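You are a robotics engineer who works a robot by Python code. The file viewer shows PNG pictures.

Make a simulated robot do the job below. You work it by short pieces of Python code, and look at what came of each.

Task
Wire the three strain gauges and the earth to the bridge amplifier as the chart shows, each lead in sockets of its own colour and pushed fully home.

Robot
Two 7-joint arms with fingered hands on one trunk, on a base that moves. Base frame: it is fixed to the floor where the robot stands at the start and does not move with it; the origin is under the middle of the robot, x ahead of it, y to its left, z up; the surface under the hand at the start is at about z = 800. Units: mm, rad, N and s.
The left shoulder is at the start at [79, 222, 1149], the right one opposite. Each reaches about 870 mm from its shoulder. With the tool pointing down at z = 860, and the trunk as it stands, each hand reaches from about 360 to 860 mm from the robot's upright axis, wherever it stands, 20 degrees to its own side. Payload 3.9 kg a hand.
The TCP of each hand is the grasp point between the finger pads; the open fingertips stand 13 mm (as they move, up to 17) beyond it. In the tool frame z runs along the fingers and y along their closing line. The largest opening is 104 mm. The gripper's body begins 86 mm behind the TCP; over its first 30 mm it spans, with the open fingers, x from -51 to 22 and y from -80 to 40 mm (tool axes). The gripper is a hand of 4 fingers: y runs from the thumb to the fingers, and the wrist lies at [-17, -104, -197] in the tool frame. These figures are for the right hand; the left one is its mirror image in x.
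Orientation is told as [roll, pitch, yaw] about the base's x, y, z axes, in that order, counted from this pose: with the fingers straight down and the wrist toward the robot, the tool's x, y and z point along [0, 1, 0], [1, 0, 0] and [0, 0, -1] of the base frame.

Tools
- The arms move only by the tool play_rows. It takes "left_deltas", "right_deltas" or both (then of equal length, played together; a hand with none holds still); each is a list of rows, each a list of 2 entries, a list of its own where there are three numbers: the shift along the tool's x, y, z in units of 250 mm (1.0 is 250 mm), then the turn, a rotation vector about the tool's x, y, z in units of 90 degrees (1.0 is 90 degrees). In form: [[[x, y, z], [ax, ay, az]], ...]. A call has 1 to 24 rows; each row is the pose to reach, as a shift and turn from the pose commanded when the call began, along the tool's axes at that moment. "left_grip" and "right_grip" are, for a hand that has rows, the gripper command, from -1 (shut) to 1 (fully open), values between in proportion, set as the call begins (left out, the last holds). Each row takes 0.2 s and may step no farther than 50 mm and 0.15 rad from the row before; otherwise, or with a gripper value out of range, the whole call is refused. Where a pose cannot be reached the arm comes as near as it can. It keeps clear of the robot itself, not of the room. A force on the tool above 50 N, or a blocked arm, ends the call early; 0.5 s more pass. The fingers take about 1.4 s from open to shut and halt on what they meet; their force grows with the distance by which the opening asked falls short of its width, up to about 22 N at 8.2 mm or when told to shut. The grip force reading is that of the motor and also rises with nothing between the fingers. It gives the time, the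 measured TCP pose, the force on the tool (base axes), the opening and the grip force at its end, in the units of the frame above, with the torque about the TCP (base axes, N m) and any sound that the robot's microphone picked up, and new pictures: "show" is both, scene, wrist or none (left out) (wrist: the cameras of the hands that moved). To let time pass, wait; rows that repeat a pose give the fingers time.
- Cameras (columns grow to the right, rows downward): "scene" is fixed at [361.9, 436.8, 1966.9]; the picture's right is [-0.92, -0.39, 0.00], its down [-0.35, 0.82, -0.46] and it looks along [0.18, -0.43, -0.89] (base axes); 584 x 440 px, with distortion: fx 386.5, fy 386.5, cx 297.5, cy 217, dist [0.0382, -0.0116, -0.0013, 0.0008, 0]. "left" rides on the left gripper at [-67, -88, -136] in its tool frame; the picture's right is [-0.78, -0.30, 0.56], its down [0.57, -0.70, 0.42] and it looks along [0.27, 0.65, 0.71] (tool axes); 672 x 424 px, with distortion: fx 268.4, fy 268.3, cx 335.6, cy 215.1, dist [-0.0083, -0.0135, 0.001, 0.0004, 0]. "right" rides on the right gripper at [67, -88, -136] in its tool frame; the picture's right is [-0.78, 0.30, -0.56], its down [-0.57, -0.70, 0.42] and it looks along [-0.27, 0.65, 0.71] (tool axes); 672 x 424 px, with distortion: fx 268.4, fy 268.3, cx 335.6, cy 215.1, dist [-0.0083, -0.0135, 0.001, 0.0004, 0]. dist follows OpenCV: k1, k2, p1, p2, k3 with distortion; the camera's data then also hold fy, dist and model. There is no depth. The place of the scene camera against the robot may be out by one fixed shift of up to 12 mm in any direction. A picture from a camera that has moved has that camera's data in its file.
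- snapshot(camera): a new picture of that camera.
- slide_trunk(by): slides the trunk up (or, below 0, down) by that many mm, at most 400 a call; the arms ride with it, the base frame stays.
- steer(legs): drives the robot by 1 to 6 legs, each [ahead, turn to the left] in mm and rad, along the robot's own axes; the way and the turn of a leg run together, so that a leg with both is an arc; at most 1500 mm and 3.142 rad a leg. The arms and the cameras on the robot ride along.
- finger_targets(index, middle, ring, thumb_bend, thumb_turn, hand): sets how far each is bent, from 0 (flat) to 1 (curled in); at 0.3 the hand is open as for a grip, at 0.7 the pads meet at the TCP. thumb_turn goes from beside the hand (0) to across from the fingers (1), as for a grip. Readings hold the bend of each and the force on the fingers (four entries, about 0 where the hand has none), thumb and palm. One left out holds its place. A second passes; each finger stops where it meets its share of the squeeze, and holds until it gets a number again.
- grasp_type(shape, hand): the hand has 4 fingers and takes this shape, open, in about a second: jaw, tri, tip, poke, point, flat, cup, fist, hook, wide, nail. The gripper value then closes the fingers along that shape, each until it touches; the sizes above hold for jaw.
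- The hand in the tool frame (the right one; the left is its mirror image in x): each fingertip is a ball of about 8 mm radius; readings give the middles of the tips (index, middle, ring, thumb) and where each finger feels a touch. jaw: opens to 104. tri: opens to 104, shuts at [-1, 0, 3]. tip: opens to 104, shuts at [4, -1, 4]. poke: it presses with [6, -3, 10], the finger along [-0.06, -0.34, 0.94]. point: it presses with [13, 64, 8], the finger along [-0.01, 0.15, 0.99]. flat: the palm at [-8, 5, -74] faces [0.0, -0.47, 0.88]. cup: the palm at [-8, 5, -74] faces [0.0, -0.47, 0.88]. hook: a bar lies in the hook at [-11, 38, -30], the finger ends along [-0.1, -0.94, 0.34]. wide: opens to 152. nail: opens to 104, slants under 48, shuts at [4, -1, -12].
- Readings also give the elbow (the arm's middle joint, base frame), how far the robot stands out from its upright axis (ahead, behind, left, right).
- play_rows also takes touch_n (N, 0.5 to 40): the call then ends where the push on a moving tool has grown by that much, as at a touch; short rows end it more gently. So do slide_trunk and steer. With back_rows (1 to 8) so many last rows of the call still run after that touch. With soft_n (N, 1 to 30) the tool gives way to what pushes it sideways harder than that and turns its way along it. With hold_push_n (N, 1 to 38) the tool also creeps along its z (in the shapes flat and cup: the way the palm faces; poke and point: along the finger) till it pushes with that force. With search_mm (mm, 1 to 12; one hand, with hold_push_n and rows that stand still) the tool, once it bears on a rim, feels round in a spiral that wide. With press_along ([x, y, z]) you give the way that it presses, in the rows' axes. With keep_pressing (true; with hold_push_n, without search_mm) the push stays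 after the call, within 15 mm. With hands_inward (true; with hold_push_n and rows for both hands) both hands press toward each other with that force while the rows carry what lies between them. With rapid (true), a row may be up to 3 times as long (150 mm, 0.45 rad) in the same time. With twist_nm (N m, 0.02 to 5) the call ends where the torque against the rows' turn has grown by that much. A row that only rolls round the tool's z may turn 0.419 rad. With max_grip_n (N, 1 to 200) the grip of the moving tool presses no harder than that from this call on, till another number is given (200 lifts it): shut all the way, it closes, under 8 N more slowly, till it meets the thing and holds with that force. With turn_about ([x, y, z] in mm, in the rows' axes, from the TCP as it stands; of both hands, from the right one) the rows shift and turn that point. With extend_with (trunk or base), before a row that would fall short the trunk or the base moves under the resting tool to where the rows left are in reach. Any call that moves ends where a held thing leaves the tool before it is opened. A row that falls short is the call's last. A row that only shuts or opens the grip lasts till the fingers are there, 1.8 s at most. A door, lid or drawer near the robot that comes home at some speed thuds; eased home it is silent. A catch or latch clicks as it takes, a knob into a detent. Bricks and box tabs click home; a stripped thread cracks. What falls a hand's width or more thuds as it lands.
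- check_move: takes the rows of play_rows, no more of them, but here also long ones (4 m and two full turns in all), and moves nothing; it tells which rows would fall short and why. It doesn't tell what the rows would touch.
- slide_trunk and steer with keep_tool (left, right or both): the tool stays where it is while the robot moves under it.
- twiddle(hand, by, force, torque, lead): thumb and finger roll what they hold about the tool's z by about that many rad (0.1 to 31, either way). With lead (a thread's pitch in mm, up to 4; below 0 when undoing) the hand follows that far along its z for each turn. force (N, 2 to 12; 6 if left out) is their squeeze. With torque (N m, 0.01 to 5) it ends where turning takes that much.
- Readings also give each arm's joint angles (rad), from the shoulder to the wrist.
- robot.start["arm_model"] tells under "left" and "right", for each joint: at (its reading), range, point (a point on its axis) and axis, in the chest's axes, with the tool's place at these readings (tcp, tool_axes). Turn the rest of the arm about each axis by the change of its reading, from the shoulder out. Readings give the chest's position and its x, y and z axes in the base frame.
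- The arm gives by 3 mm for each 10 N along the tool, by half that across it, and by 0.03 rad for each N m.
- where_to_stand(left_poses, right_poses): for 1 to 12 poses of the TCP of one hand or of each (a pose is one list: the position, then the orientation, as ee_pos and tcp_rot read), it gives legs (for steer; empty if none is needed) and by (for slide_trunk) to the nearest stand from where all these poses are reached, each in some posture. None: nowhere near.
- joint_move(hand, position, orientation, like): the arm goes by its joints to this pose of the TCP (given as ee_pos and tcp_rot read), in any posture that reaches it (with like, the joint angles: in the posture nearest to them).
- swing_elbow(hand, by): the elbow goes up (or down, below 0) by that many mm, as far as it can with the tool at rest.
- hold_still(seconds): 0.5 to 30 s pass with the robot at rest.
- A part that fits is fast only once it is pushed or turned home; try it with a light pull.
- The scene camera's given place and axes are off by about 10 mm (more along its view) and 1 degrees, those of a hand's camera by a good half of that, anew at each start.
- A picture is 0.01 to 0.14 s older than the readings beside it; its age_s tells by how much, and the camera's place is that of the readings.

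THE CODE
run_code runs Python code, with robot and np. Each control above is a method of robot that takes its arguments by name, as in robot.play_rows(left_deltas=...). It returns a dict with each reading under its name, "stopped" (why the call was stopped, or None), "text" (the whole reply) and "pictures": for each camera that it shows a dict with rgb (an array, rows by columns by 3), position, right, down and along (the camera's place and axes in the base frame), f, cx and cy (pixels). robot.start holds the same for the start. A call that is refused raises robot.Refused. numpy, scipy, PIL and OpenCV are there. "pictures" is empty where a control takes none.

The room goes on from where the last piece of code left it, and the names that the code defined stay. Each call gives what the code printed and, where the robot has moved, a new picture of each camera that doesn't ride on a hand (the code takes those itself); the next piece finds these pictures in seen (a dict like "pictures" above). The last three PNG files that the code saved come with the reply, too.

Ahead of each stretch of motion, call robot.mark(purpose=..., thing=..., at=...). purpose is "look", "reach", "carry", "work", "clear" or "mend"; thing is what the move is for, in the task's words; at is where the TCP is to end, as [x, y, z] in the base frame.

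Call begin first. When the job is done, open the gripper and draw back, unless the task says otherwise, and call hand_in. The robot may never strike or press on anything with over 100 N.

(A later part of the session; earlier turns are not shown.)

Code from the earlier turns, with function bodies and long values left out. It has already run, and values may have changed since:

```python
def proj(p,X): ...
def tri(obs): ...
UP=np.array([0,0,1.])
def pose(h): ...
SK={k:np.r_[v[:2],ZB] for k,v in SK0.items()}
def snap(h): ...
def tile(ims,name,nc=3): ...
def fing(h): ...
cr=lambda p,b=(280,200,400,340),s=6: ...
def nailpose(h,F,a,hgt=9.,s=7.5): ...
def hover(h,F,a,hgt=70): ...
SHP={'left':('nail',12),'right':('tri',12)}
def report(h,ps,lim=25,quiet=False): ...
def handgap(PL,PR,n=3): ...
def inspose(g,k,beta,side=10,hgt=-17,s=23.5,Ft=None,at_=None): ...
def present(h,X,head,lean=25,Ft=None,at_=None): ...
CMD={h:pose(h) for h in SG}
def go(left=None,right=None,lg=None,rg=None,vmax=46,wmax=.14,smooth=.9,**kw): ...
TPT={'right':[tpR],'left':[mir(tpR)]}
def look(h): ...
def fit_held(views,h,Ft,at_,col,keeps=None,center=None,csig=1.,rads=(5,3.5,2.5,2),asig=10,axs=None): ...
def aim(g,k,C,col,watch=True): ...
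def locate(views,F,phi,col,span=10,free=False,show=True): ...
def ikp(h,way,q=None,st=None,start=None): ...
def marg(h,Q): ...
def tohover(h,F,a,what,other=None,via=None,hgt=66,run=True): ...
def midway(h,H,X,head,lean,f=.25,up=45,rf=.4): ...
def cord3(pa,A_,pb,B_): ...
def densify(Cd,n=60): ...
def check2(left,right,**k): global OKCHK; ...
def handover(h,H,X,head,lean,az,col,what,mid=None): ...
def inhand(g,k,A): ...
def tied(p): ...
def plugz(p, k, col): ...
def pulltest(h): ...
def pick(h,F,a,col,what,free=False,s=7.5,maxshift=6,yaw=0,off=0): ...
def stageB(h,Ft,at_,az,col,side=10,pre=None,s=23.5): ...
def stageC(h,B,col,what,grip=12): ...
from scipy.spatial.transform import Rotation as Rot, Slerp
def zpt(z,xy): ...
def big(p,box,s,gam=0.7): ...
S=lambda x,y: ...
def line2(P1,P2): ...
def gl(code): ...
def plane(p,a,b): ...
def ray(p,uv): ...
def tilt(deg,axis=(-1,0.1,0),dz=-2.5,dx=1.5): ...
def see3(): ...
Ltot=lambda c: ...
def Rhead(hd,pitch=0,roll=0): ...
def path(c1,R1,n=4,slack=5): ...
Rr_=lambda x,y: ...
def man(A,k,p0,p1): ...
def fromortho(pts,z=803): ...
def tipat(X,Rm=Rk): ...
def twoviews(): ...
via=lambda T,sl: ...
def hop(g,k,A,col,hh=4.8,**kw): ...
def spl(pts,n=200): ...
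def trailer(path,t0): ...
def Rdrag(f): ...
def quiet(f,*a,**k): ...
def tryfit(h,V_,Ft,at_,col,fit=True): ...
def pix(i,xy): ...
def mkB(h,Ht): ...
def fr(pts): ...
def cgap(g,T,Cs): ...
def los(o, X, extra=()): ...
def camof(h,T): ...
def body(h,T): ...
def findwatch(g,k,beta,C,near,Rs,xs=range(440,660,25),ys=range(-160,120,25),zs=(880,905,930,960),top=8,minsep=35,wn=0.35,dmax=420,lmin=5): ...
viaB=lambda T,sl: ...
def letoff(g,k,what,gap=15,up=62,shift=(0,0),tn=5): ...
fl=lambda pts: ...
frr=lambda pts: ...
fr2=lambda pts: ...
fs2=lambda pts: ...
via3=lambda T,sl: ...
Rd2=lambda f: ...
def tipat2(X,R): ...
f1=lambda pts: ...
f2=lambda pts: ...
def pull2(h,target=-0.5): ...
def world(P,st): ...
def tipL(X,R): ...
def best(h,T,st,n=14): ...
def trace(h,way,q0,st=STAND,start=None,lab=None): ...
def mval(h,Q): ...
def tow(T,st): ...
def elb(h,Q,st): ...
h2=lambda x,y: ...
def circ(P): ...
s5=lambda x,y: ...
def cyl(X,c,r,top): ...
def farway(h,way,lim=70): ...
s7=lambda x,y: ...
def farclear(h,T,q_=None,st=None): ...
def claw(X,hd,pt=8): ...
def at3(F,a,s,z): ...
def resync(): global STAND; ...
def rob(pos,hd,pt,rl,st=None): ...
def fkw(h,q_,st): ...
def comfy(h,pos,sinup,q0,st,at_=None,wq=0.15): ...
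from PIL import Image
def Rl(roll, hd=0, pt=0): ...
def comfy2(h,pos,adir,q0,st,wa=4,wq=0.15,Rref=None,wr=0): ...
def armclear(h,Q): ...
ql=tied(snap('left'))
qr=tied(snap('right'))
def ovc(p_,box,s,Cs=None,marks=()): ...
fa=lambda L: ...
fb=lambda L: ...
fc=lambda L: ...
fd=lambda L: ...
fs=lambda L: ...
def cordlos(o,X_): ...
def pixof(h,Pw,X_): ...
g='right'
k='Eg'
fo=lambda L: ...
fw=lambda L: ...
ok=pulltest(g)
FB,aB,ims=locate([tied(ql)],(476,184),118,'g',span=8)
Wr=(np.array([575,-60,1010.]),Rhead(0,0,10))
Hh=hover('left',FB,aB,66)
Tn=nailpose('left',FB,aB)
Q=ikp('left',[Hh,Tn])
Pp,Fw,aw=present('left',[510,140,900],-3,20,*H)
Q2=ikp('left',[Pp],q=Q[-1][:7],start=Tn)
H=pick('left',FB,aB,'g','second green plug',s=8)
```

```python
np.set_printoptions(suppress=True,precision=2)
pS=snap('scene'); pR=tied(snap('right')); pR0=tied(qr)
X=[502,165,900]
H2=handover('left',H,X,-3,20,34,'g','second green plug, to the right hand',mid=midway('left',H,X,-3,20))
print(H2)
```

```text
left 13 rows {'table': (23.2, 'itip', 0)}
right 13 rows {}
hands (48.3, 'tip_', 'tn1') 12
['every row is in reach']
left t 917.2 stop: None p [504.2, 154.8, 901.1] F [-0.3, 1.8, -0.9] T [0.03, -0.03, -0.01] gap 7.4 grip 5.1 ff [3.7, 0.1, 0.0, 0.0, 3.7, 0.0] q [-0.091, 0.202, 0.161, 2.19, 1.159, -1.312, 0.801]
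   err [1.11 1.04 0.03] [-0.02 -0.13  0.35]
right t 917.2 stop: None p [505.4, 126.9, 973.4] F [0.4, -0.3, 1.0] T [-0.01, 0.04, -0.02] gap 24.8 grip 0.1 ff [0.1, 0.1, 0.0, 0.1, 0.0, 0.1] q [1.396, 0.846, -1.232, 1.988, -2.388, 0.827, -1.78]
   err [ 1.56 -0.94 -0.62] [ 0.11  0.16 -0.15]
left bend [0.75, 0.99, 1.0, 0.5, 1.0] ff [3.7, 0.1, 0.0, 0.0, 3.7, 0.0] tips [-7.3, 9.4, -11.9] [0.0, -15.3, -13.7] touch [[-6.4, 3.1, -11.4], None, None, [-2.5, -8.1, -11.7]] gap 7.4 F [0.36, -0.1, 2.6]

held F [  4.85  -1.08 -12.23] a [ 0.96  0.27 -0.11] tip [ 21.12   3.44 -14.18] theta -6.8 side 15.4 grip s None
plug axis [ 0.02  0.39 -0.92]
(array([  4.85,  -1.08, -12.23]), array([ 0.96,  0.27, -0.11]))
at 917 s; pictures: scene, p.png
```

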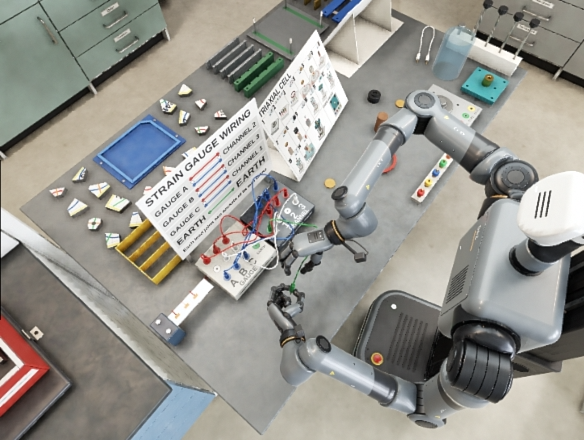

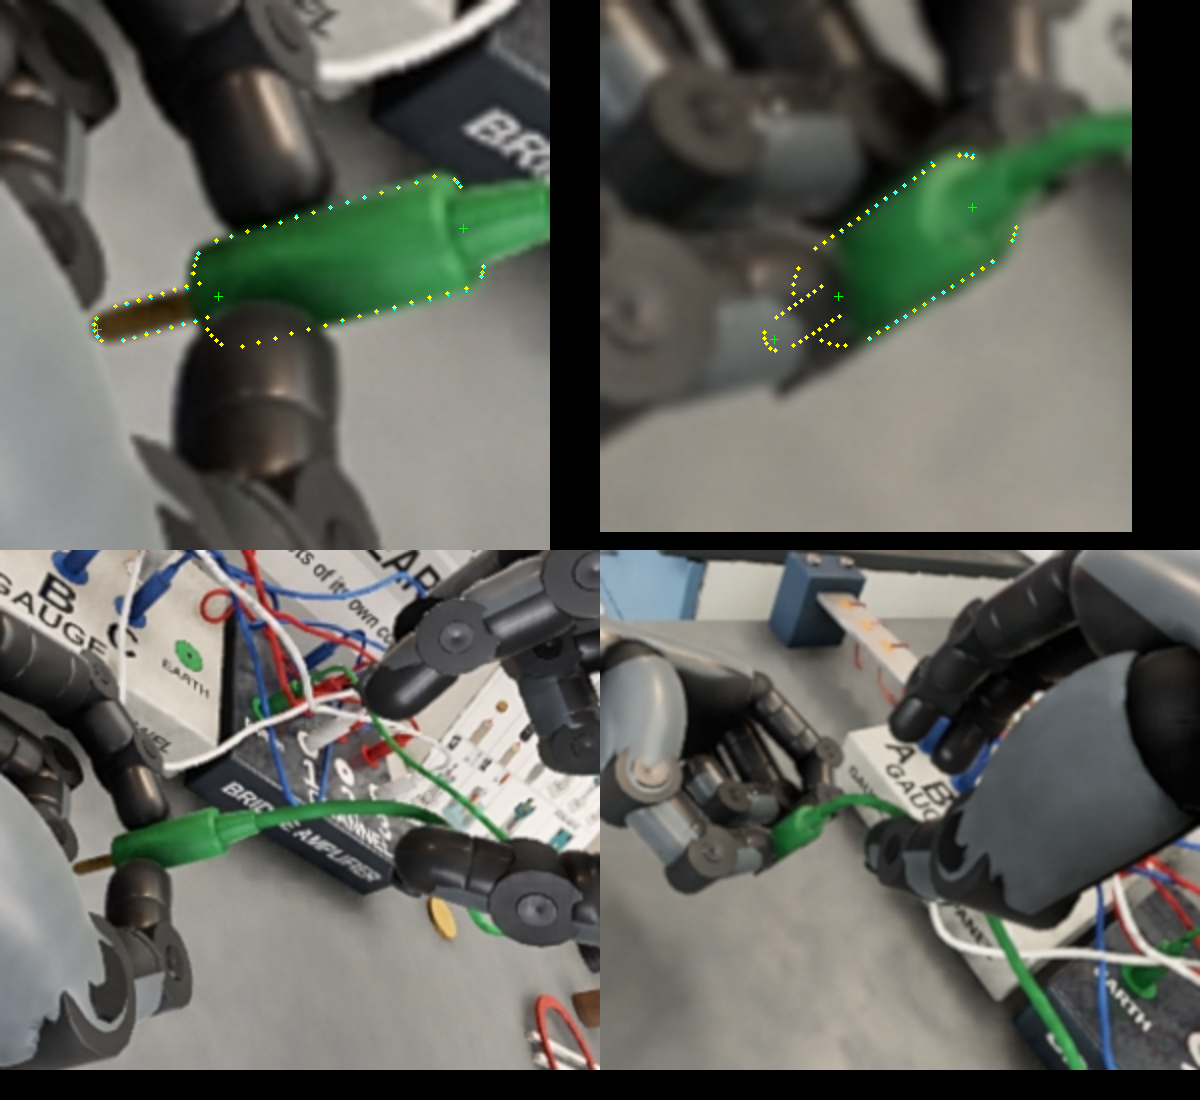

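```python
pLa=tied(snap('left')); pRa=tied(snap('right'))
robot.mark(purpose='reach',thing='second green plug',at=[502,155,920])
B=stageB('left',*H2,34,'g',s=22.5)
```

```text
gap [(0.2, 'itip', 'mn'), (1.0, 'itip', 'mtip')]
right t 918.5 stop: None p [498.9, 160.0, 924.6] F [0.7, -0.4, -0.5] T [-0.02, -0.01, 0.03] gap 24.8 grip 0.0 ff [0.0, 0.0, 0.0, 0.1, 0.1, 0.0] q [1.293, 0.709, -1.26, 1.946, -2.62, 0.838, -1.662]
   err [-0.28  1.54 -0.09] [-0.13 -0.18 -0.25]
left bend [0.75, 1.0, 1.0, 0.5, 1.0] ff [4.2, 0.1, 0.1, 0.0, 4.4, 0.0] tips [-7.7, 8.3, -11.7] [0.0, -15.3, -13.7] touch [[-5.4, 3.0, -11.2], None, None, [-1.5, -7.5, -10.8]] gap 7.3 F [0.36, -0.1, 2.6]
held F [  4.87  -1.09 -12.17] a [ 0.95  0.28 -0.09] tip [ 21.1    3.75 -13.68] theta -5.3 side 16.5 grip s None
in placer [-3.2  -3.24 25.48] [-0.03 -0.17  0.98] off [-0.58 -0.61 -0.67]
at 919 s; pictures: scene, o.png
```

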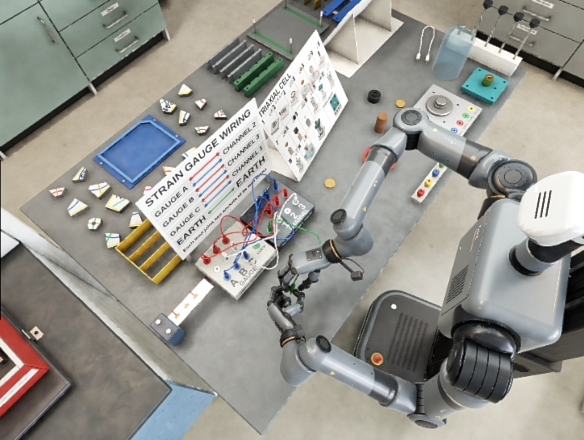

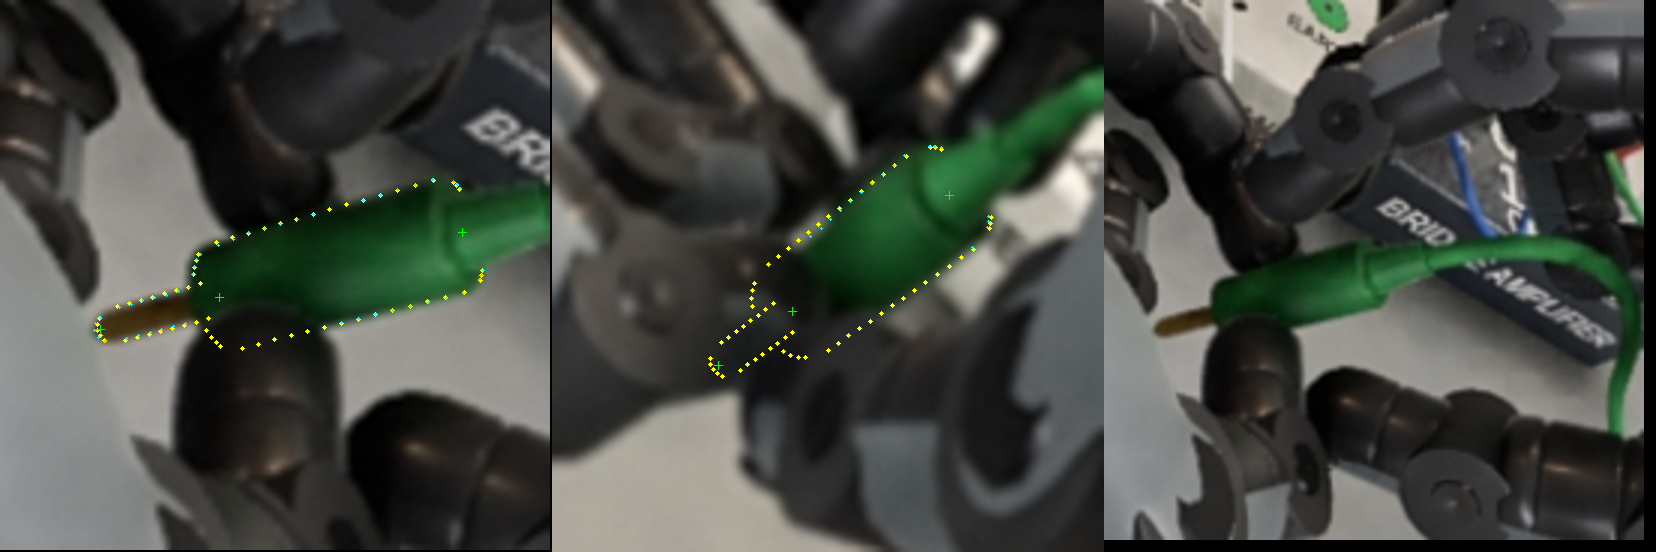

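```python
C=stageC('left',B,'g','second green plug'); print(C)
pL2=tied(snap('left'))
for p_ in (pLa,pR,pR0,pS): print(proj(p_,SK['Gg']).round(0),np.array(p_['position']).round(0))
def around(p_,X_,r): 
    u_=np.ravel(proj(p_,X_)); x=int(np.clip(u_[0]-r,0,p_['rgb'].shape[1]-2*r)); y=int(np.clip(u_[1]-r,0,p_['rgb'].shape[0]-2*r)); return (x,y,x+2*r,y+2*r)
Xc=SK['Gg']+[0,0,35]; BX=[around(pLa,Xc,90),around(pR,Xc,90),around(pR0,Xc,90),around(pS,Xc,45)]; print(BX)
mk=[SK['Gg']+[0,0,h_] for h_ in (0,20,40,60)]
tile([ovc(pLa,BX[0],5,marks=mk),ovc(pR,BX[1],5,marks=mk),ovc(pR0,BX[2],5,marks=mk),ovc(pS,BX[3],10,marks=mk)],'p.png',2)
```

```text
right bend [0.69, 0.7, 1.0, 0.7, 1.0] ff [7.2, 7.0, 0.0, 0.0, 15.2, 0.0] tips [7.1, 7.4, 4.7] [-0.9, -9.8, 2.5] touch [[4.1, 5.3, 4.0], [-7.2, 5.9, 4.4], None, [-1.1, -5.3, 4.9]] gap 0.1 F [-0.29, -0.68, 1.22]
left bend [0.75, 1.0, 1.0, 0.5, 1.0] ff [4.8, 0.1, 0.0, 0.0, 7.4, 0.1] tips [-7.7, 8.3, -11.7] [-0.2, -13.8, -13.2] touch [[-6.3, 2.7, -11.0], None, None, [-3.7, -10.2, -10.4]] gap 6.6 F [0.59, 0.89, -1.23]
right bend [0.68, 0.69, 1.0, 0.7, 1.0] ff [6.7, 6.6, 0.0, 0.0, 11.3, 0.0] tips [7.0, 8.1, 4.6] [-0.9, -9.8, 2.5] touch [[3.2, 4.9, 4.0], [-6.3, 4.9, 4.7], None, [-2.3, -4.6, 4.1]] gap 0.1 F [-0.29, -0.68, 1.22]
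held F [-2.6  -3.96 29.02] a [-0.01 -0.1   0.99] tip [-2.83 -5.73 45.93] theta 89.2 side -6.0 grip s 25.4
(array([-2.6 , -3.96, 29.02]), array([-0.01, -0.1 ,  0.99]))
[344. 172.] [ 448.  255. 1015.]
[224. 210.] [ 485.  -16. 1151.]
[213. 267.] [ 557.   76. 1069.]
[255. 245.] [ 366.  445. 1960.]
[(273, 65, 453, 245), (136, 103, 316, 283), (134, 158, 314, 338), (209, 195, 299, 285)]
at 926 s; pictures: scene, o.png, p.png
```

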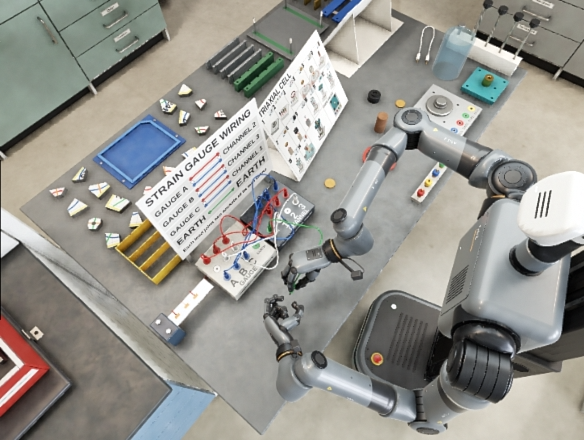

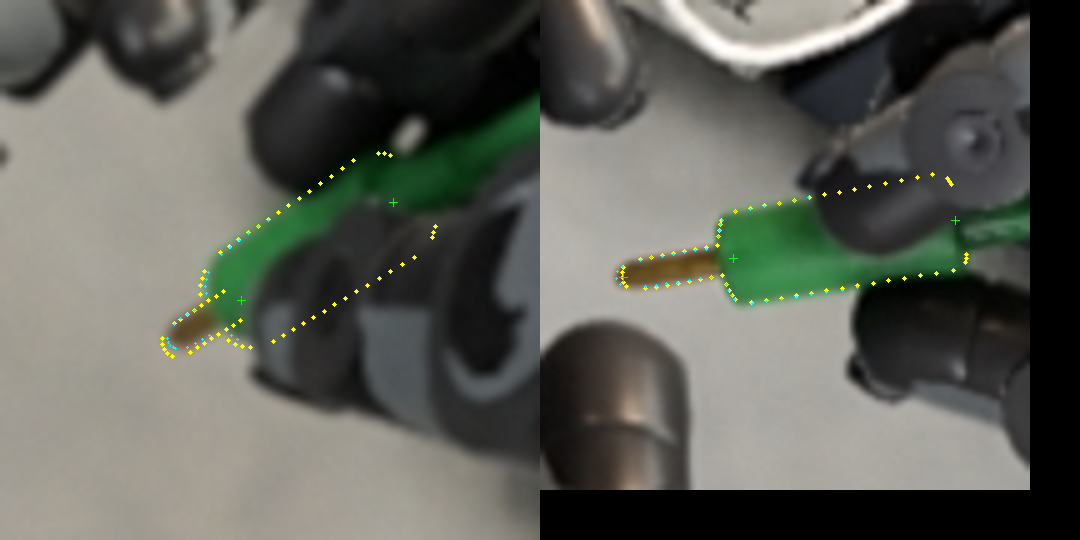

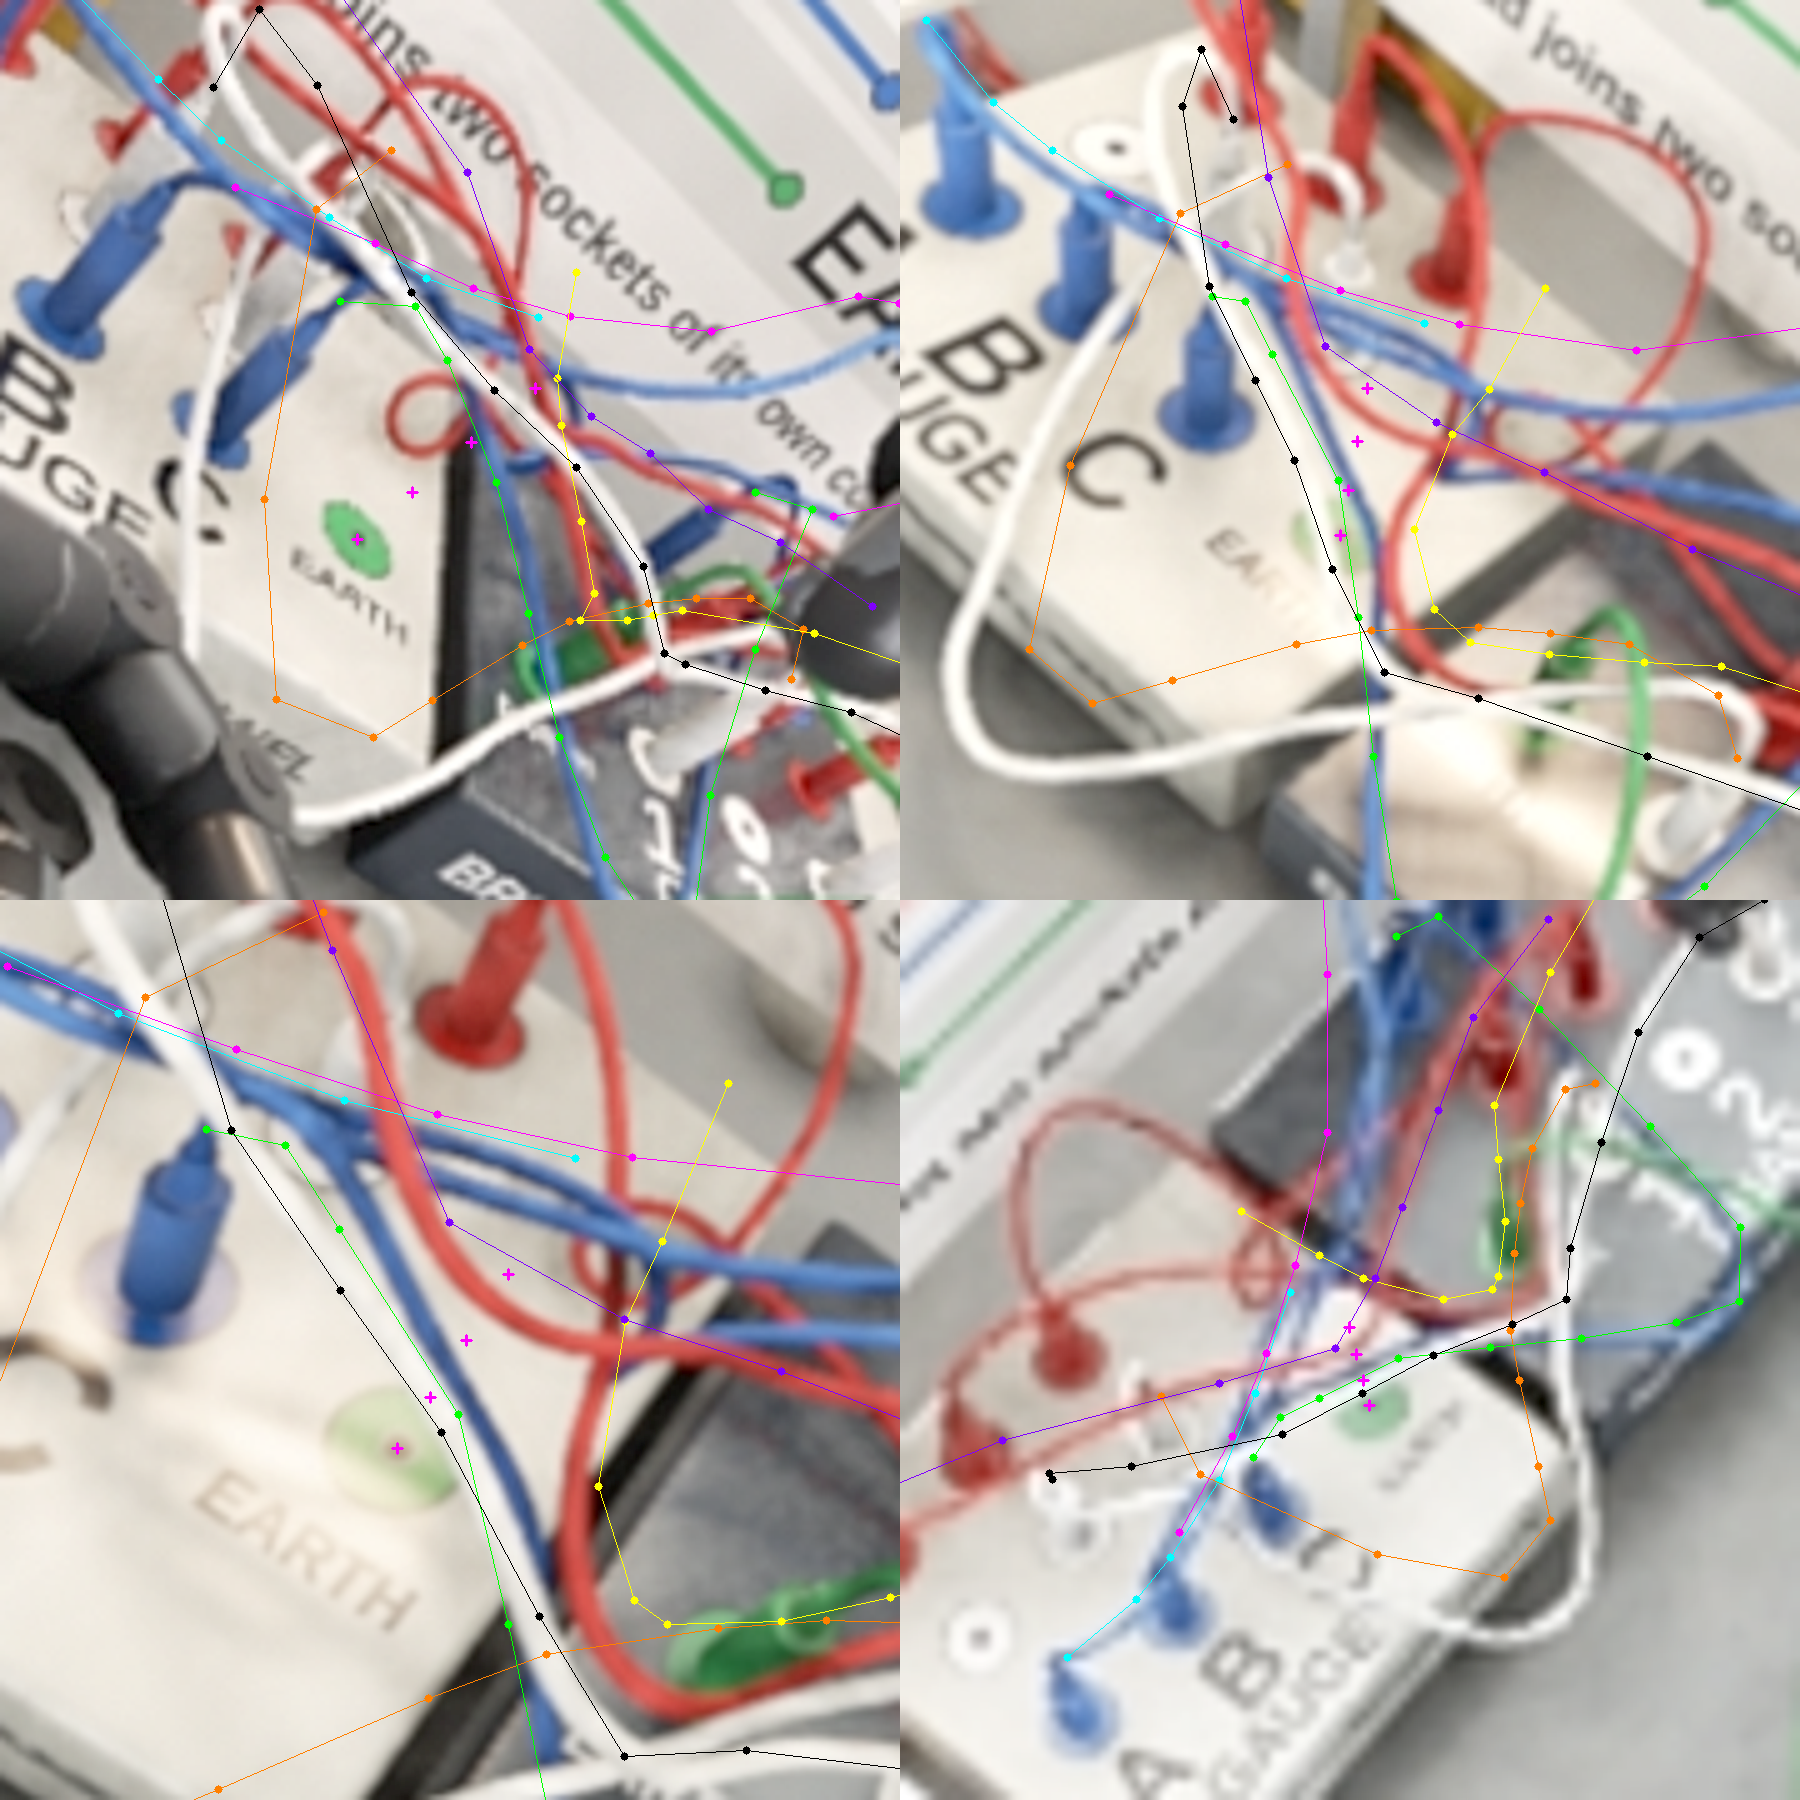

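```python
f0=lambda L:[(BX[0][0]+x/5-.5,BX[0][1]+y/5-.5) for x,y in L]
f1=lambda L:[(BX[1][0]+(x-900)/5-.5,BX[1][1]+y/5-.5) for x,y in L]
f2=lambda L:[(BX[2][0]+x/5-.5,BX[2][1]+(y-900)/5-.5) for x,y in L]
f3=lambda L:[(BX[3][0]+(x-900)/10-.5,BX[3][1]+(y-900)/10-.5) for x,y in L]
np.set_printoptions(suppress=True,precision=1)
rA0=f0([(330,20),(400,100),(470,220),(510,310),(540,400),(580,440),(650,470),(750,510),(820,555)])
print('rA',cord3(pR0,f2([(350,950),(385,1080),(420,1200),(470,1280),(540,1330),(620,1347),(720,1358)]),pLa,rA0))
print('rA',cord3(pR,f1([(1290,150),(1298,250),(1303,330),(1335,390),(1400,432),(1500,465),(1650,530)]),pLa,rA0))
print('B1',cord3(pR0,f2([(380,1165),(500,1205),(620,1245),(750,1270),(890,1275)]),pLa,f0([(300,235),(380,285),(450,320),(520,350),(600,385),(700,395),(800,375),(900,340)])))
print('B2',cord3(pR0,f2([(330,1120),(450,1145),(560,1180),(640,1225)]),pLa,f0([(330,240),(400,280),(470,310),(520,335),(560,370),(572,420)])))
bC0=f0([(380,275),(420,290),(460,360),(490,450),(520,560),(545,660),(570,780)])
print('bC',cord3(pR0,f2([(300,1110),(350,1185),(410,1300),(470,1410),(520,1500),(548,1570)]),pLa,bC0))
print('bC',cord3(pR,f1([(1260,310),(1300,380),(1340,460),(1375,540),(1372,700),(1373,800)]),pLa,bC0))
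print('wB',cord3(pR0,f2([(120,950),(220,1100),(330,1250),(420,1400),(480,1520),(540,1650),(600,1735)]),pLa,f0([(220,60),(280,150),(370,255),(480,370),(570,460),(635,560),(660,660)])))
```

```text
rA [[697.6  99.4 918.7   0.5]
 [681.   87.2 916.3   0.3]
 [668.6  76.5 912.1   0.3]
 [663.9  66.4 906.7   0.3]
 [662.4  55.  903.9   0.1]
 [667.4  43.2 900.1   0. ]
 [674.3  27.6 897.4   0.1]]
rA [[705.2 104.2 919.4   0.4]
 [683.3  88.3 916.5   0. ]
 [667.8  77.1 912.5   0.3]
 [662.4  65.9 906.5   0.1]
 [663.4  50.7 902.9   0.1]
 [671.1  29.9 899.2   0. ]
 [670.5  -6.5 905.4   0. ]]
B1 [[679.   83.3 901.4   0. ]
 [678.7  66.7 904.4   0.2]
 [678.9  49.4 907.    0. ]
 [680.8  30.9 911.8   0.1]
 [688.4   9.9 915.5   0.1]]
B2 [[681.9  91.7 902.4   0.1]
 [686.8  76.4 902.1   0.1]
 [688.6  60.3 903.    0. ]
 [687.9  46.7 901.9   0.1]]
bC [[682.7  95.9 900.6   0.1]
 [674.8  85.5 900.1   0.1]
 [665.4  71.8 894.    0.2]
 [657.4  57.7 885.7   0.1]
 [651.1  45.4 877.9   0.3]
 [644.7  37.  872.4   0.3]]
bC [[674.9  91.  902.3   0. ]
 [667.4  76.3 896.6   0.1]
 [659.5  60.9 887.8   0.3]
 [651.3  46.4 878.5   0.1]
 [622.   28.4 866.3   0.3]
 [605.6  17.4 857.9   0.2]]
wB [[693.2 125.3 902.8   0.4]
 [677.3 104.6 903.    0.3]
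 [661.2  83.5 904.6   0.1]
 [644.4  65.9 907.6   0.3]
 [632.7  53.8 906.8   0.4]
 [621.4  41.1 903.1   0.2]
 [616.3  29.  896.    0.1]]
at 926 s; pictures: none, as the robot has not moved
```

```python
CORDS=[[(698,187,906),(688,163,905),(684,130,900),(682,92,902),(687,76,902),(688.6,60,903),(688,47,902),(690,30,880)],
 [(693,147,890),(686,130,900),(679,83,901),(678.7,67,904),(679,49,907),(681,31,912),(688,10,916),(705,-22,935),(725,-49,950),(744,-104,946),(707,-127,947)],
 [(708,106,912),(690,120,895),(640,118,860),(595,105,835),(585,75,835),(605,45,860),(625,15,880),(632,-10,892),(636,-37,900),(638,-48,890)],
 [(681,106,890),(680,95,901),(675,86,900),(665.4,72,894),(657.4,58,886),(651,45,878),(644,37,872),(622,28,866),(605,17,858),(575,-13,850),(585,-38,848),(625,-58,852),(670,-74,872),(705,-78,902),(718,-72,890)],
 [(713,43,913),(689,42,895),(660,43,888),(640,36,885),(632,22,878),(641,0,875),(660,-25,872),(668,-80,888),(663,-113,898),(656,-135,899)],
 [(733,135,890),(727,145,912),(693,125,903),(677,105,903),(661,83.5,905),(644,66,908),(633,54,907),(621,41,903),(616,29,896),(622,7,890),(628,-30,890),(632,-68,894),(626,-103,901),(615,-130,890)],
 [(785,165,890),(740,140,925),(698,99,919),(681,87,916),(668,77,912),(663,66,907),(662.4,55,904),(667,43,900),(672,29,898),(671,-6,903),(680,-50,900),(672,-90,903)]]
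allc=np.vstack([densify(np.array(c,float)[:,:3]) for c in CORDS])
beta=10; k='Gg'; SHP['right']=('tri',8); SHP['left']=('nail',24)
T=inspose(g,k,beta,hgt=52,Ft=C[0],at_=C[1]); T=(T[0]+[2.5,-1,0],T[1])
p,R=CMD[g]; sl=Slerp([0,1],Rot.from_matrix([R,T[1]]))
wr=[(np.array([550,120,970.]),sl(.45).as_matrix()),(np.array([640,72,985.]),sl(.92).as_matrix()),(T[0]+[0,0,24],T[1]),T]
Ww=(np.array([508,180,885.]),Rhead(15,-24,0))
pl,Rl_=CMD['left']; sll=Slerp([0,1],Rot.from_matrix([Rl_,Ww[1]]))
wl=[(pl+[-4,12,2],sll(.15).as_matrix()),(np.array([500,195,895.]),sll(.6).as_matrix()),Ww]
o=camof('left',Ww); Tl=inspose(g,k,beta,Ft=C[0],at_=C[1]); print(T[0],pixof('left',Ww,SK[k]),pixof('left',Ww,SK[k]+[0,0,60]),o,cordlos(o,SK[k]),handgap(Ww,Tl,1)); report(g,[Tl])
PS=check2(wl,wr,vmax=42)
print(min(min(x[0] for x in cgap('right',P_,CORDS)) for P_ in PS['right']))
print(marg('left',ikp('left',wl)),marg('right',ikp('right',wr)))
if OKCHK:
    robot.mark(purpose='carry',thing='second green plug to the gauge panel EARTH socket',at=Tl[0].tolist())
    go(left=wl,right=wr,vmax=42,smooth=.6); fing('right')
    A=aim(g,k,C,'g'); tile([cr(A[2][0],(0,0,672,424),1),cr(A[2][1],(0,0,672,424),1)],'p.png',2)
```

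```text
[672.5  62.9 942.3] [485. 121.] [455.  62.] [394.3  80.2 973.4] 23.8 [(49.9, 'imcp', 'cam')]
right 1 rows {'boxes': (13.8, 'tn2', 0), 'plugCb': (22.1, 'itip', 0)}
left 12 rows {}
right 12 rows {}
hands (30.1, 'itip', 'itip') 0
['every row is in reach']
16.0
m0.08(j4) |q6|min 1.28 e0 m0.30(j5) |q6|min 0.89 e0
left t 929.0 stop: None p [508.7, 180.8, 884.9] F [0.1, 0.0, 0.7] T [-0.02, -0.04, 0.02] gap 24.7 grip 0.0 ff [0.1, 0.0, 0.1, 0.0, 0.0, 0.1] q [-0.044, 0.435, -0.59, 2.299, -0.525, -1.377, 0.955]
   err [ 0.7  0.8 -0.1] [-0.1  0.2  0. ]
right t 929.0 stop: None p [672.0, 63.9, 942.8] F [0.3, 0.3, -0.6] T [-0.03, -0.03, 0.03] gap 0.1 grip 8.1 ff [7.2, 7.3, 0.1, 0.1, 10.5, 0.0] q [1.545, 0.485, -1.281, 1.203, -2.231, 1.248, -1.922]
   err [-0.5  1.   0.5] [-0.1 -0.   0.1]
right bend [0.69, 0.69, 1.0, 0.7, 1.0] ff [7.2, 7.3, 0.1, 0.1, 10.5, 0.0] tips [7.0, 8.1, 4.6] [-0.9, -9.8, 2.5] touch [[2.2, 5.2, 3.9], [-6.9, 5.5, 3.6], None, [-1.8, -4.5, 3.3]] gap 0.1 F [-0.29, -0.68, 1.22]
sockets used [2, 2]
held F [-1.4 -5.9 28.8] a [-0.  -0.2  1. ] tip [-1.4 -8.7 45.6] theta 89.7 side -9.3 grip s 24.0
tip - socket [-0.7  1.6 53. ] axis [-0.1  0.  -1. ]
at 929 s; pictures: scene, o.png, p.png
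```

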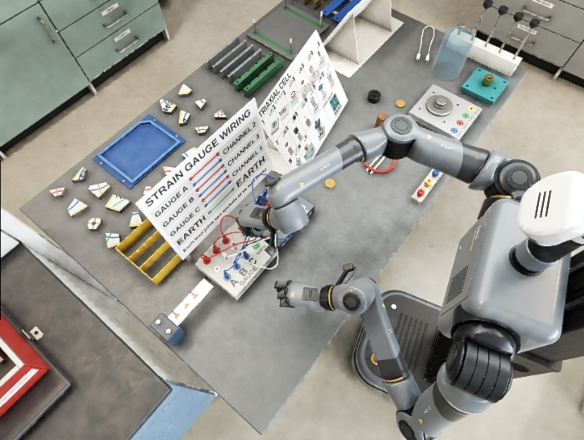

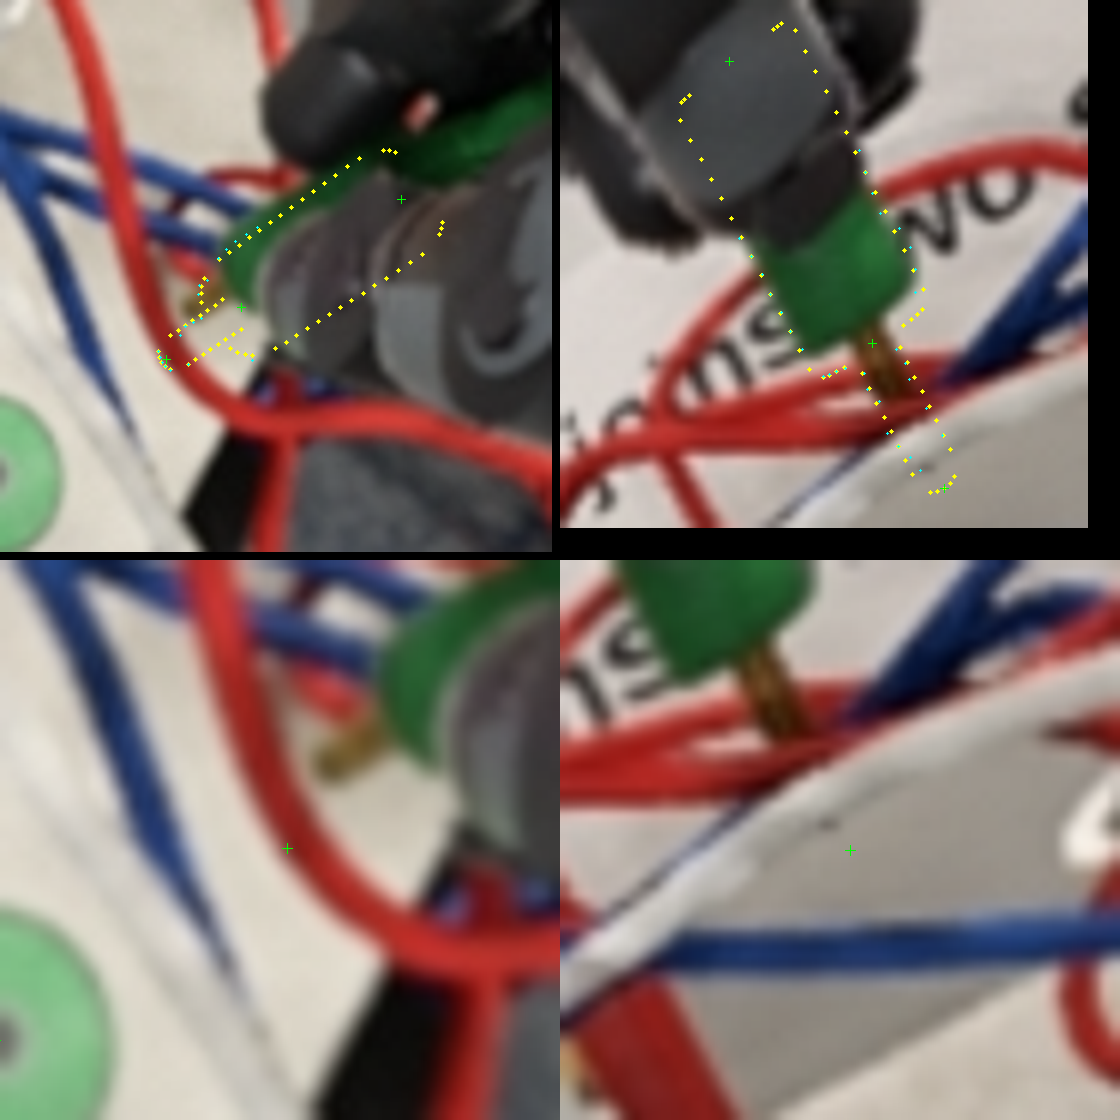

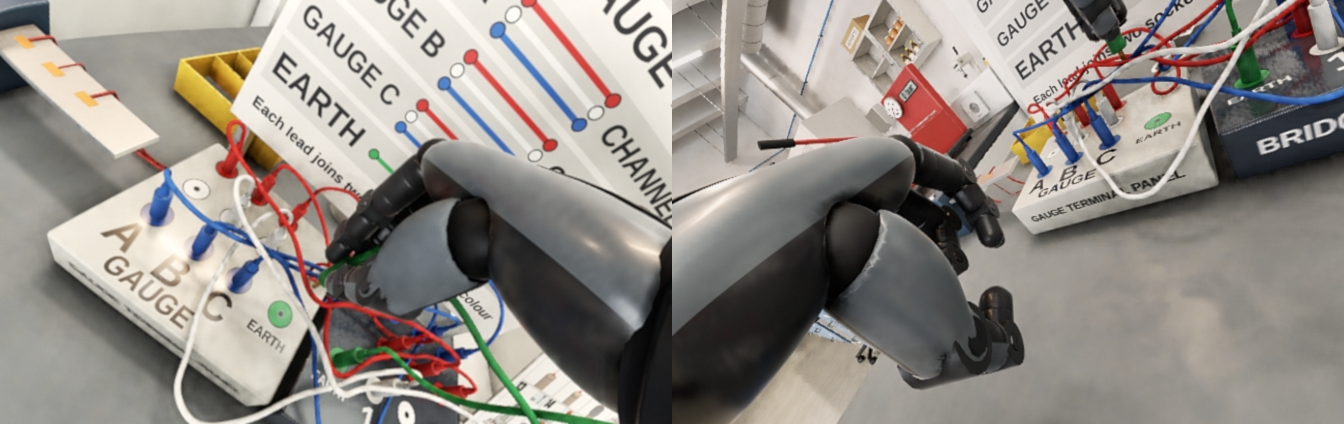

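```python
Vo,Vw=A[2]; tipf=SK[k]+A[0]
uo=np.ravel(proj(Vo,tipf)); uw=np.ravel(proj(Vw,tipf))
Xt,e=tri([(Vo,uo+[3.4,-7.8]),(Vw,uw+[-2.5,-2.6])]); print('tip',Xt-SK[k],e)
Xf,e=tri([(Vo,uo+[12.5,-14.5]),(Vw,uw+[-9.3,-20.8])]); print('F',Xf-SK[k],e,(Xt-Xf)/np.linalg.norm(Xt-Xf),np.linalg.norm(Xt-Xf))
p,R=pose(g); aw=np.array([0.03,0,-1.]); 
Ft,at_,ims=fit_held(A[2],g,R.T@(Xt-17*aw-p),R.T@aw,'g',[TPT[g],None],R.T@(Xt-40*aw-p),1.5,rads=(1.8,1.6,1.5),asig=5,axs=.8)
tip=p+R@(Ft+17*at_); print(tip-SK[k],(R@at_*100)); 
tile(ims+[ovc(Vo,(270,220,370,320),6,marks=[tip,tip-17*R@at_]),ovc(Vw,(400,10,500,110),6,marks=[tip,tip-17*R@at_])],'o.png',2)
```

```text
tip [ 5.2  1.5 54.7] [np.float64(0.4721520254545635), np.float64(0.49323269321607593)]
F [ 4.6  1.3 70. ] [np.float64(1.6318235249693347), np.float64(1.6923630584377245)] [ 0.  0. -1.] 15.29793561231863
held F [-1.3 -1.1 27.6] a [-0. -0.  1.] tip [-1.4 -1.9 44.5] theta 89.7 side -2.8 grip s 23.4
[ 5.9  1.  54.3] [  5.7   0.1 -99.8]
at 929 s; pictures: o.png
```

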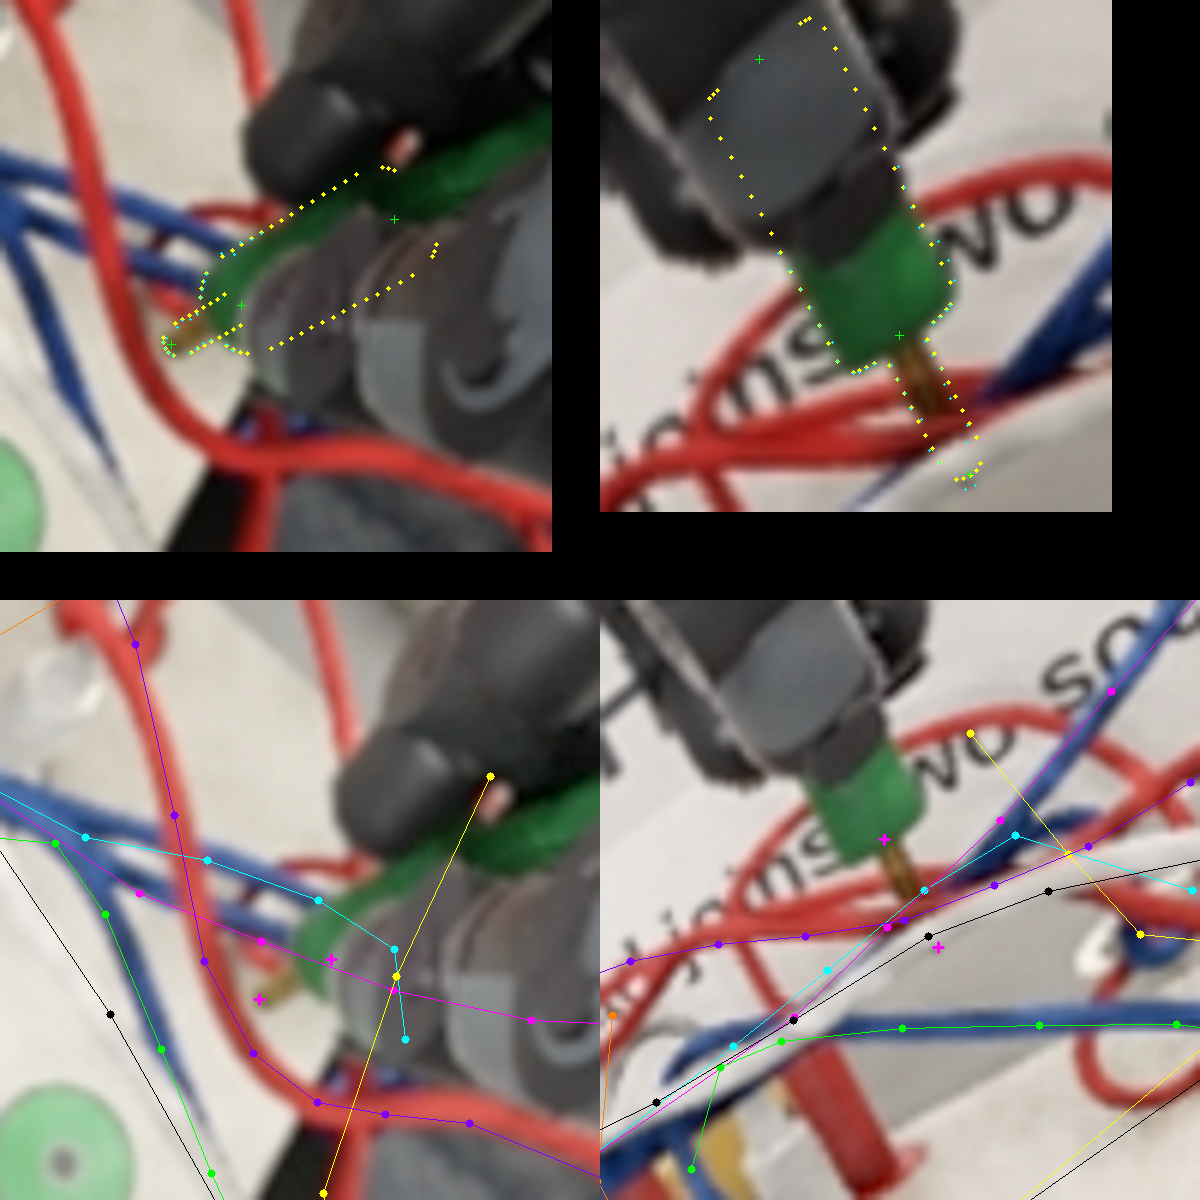

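```python
A=(tip-SK[k],R@at_,A[2]); C_=inhand(g,k,A); d,aw=A[0],A[1]
p,R=CMD[g]; pm=pose(g)[0]; tipc=SK[k]+d-pm+p
Rr=Rot.from_rotvec(np.cross(aw,-UP)*.85).as_matrix()
way=[(tipc+np.array(o_)-d+Rr@(p-tipc),Rr@R) for o_ in ((2.3,0,50),(2.3,0,38),(3.5,-0.5,25),(3.2,-0.5,12),(2,0,7.5))]
go(right=way,vmax=7,wmax=.04,smooth=.4,touch_n=6); fing(g)
V_=[tied(x) for x in look(g)]; p,R=pose(g); print('dead reckoned',p+R@(C_[0]+17*C_[1])-SK[k])
bo=around(V_[0],SK[k]+[0,0,15],55); bw=around(V_[1],SK[k]+[0,0,15],55); print(bo,bw)
tile([big(V_[0],bo,8),big(V_[1],bw,8)],'o.png',2)
```

```text
right t 931.5 stop: None p [671.5, 62.7, 897.1] F [0.9, 0.8, 0.2] T [0.01, 0.01, 0.01] gap 0.1 grip 8.3 ff [7.2, 7.5, 0.1, 0.0, 10.7, 0.0] q [1.491, 0.447, -1.312, 1.145, -2.232, 1.203, -1.929]
   err [0.9 0.4 1.3] [-0.2 -0.1  0. ]
right bend [0.69, 0.69, 1.0, 0.7, 1.0] ff [7.2, 7.5, 0.1, 0.0, 10.7, 0.0] tips [7.0, 8.1, 4.6] [-0.9, -9.8, 2.5] touch [[4.0, 5.5, 4.1], [-7.1, 4.8, 4.6], None, [-1.8, -5.0, 4.0]] gap 0.1 F [-0.29, -0.68, 1.22]
dead reckoned [ 3.2 -0.4  8. ]
(260, 231, 370, 341) (423, 52, 533, 162)
at 932 s; pictures: scene, o.png
```

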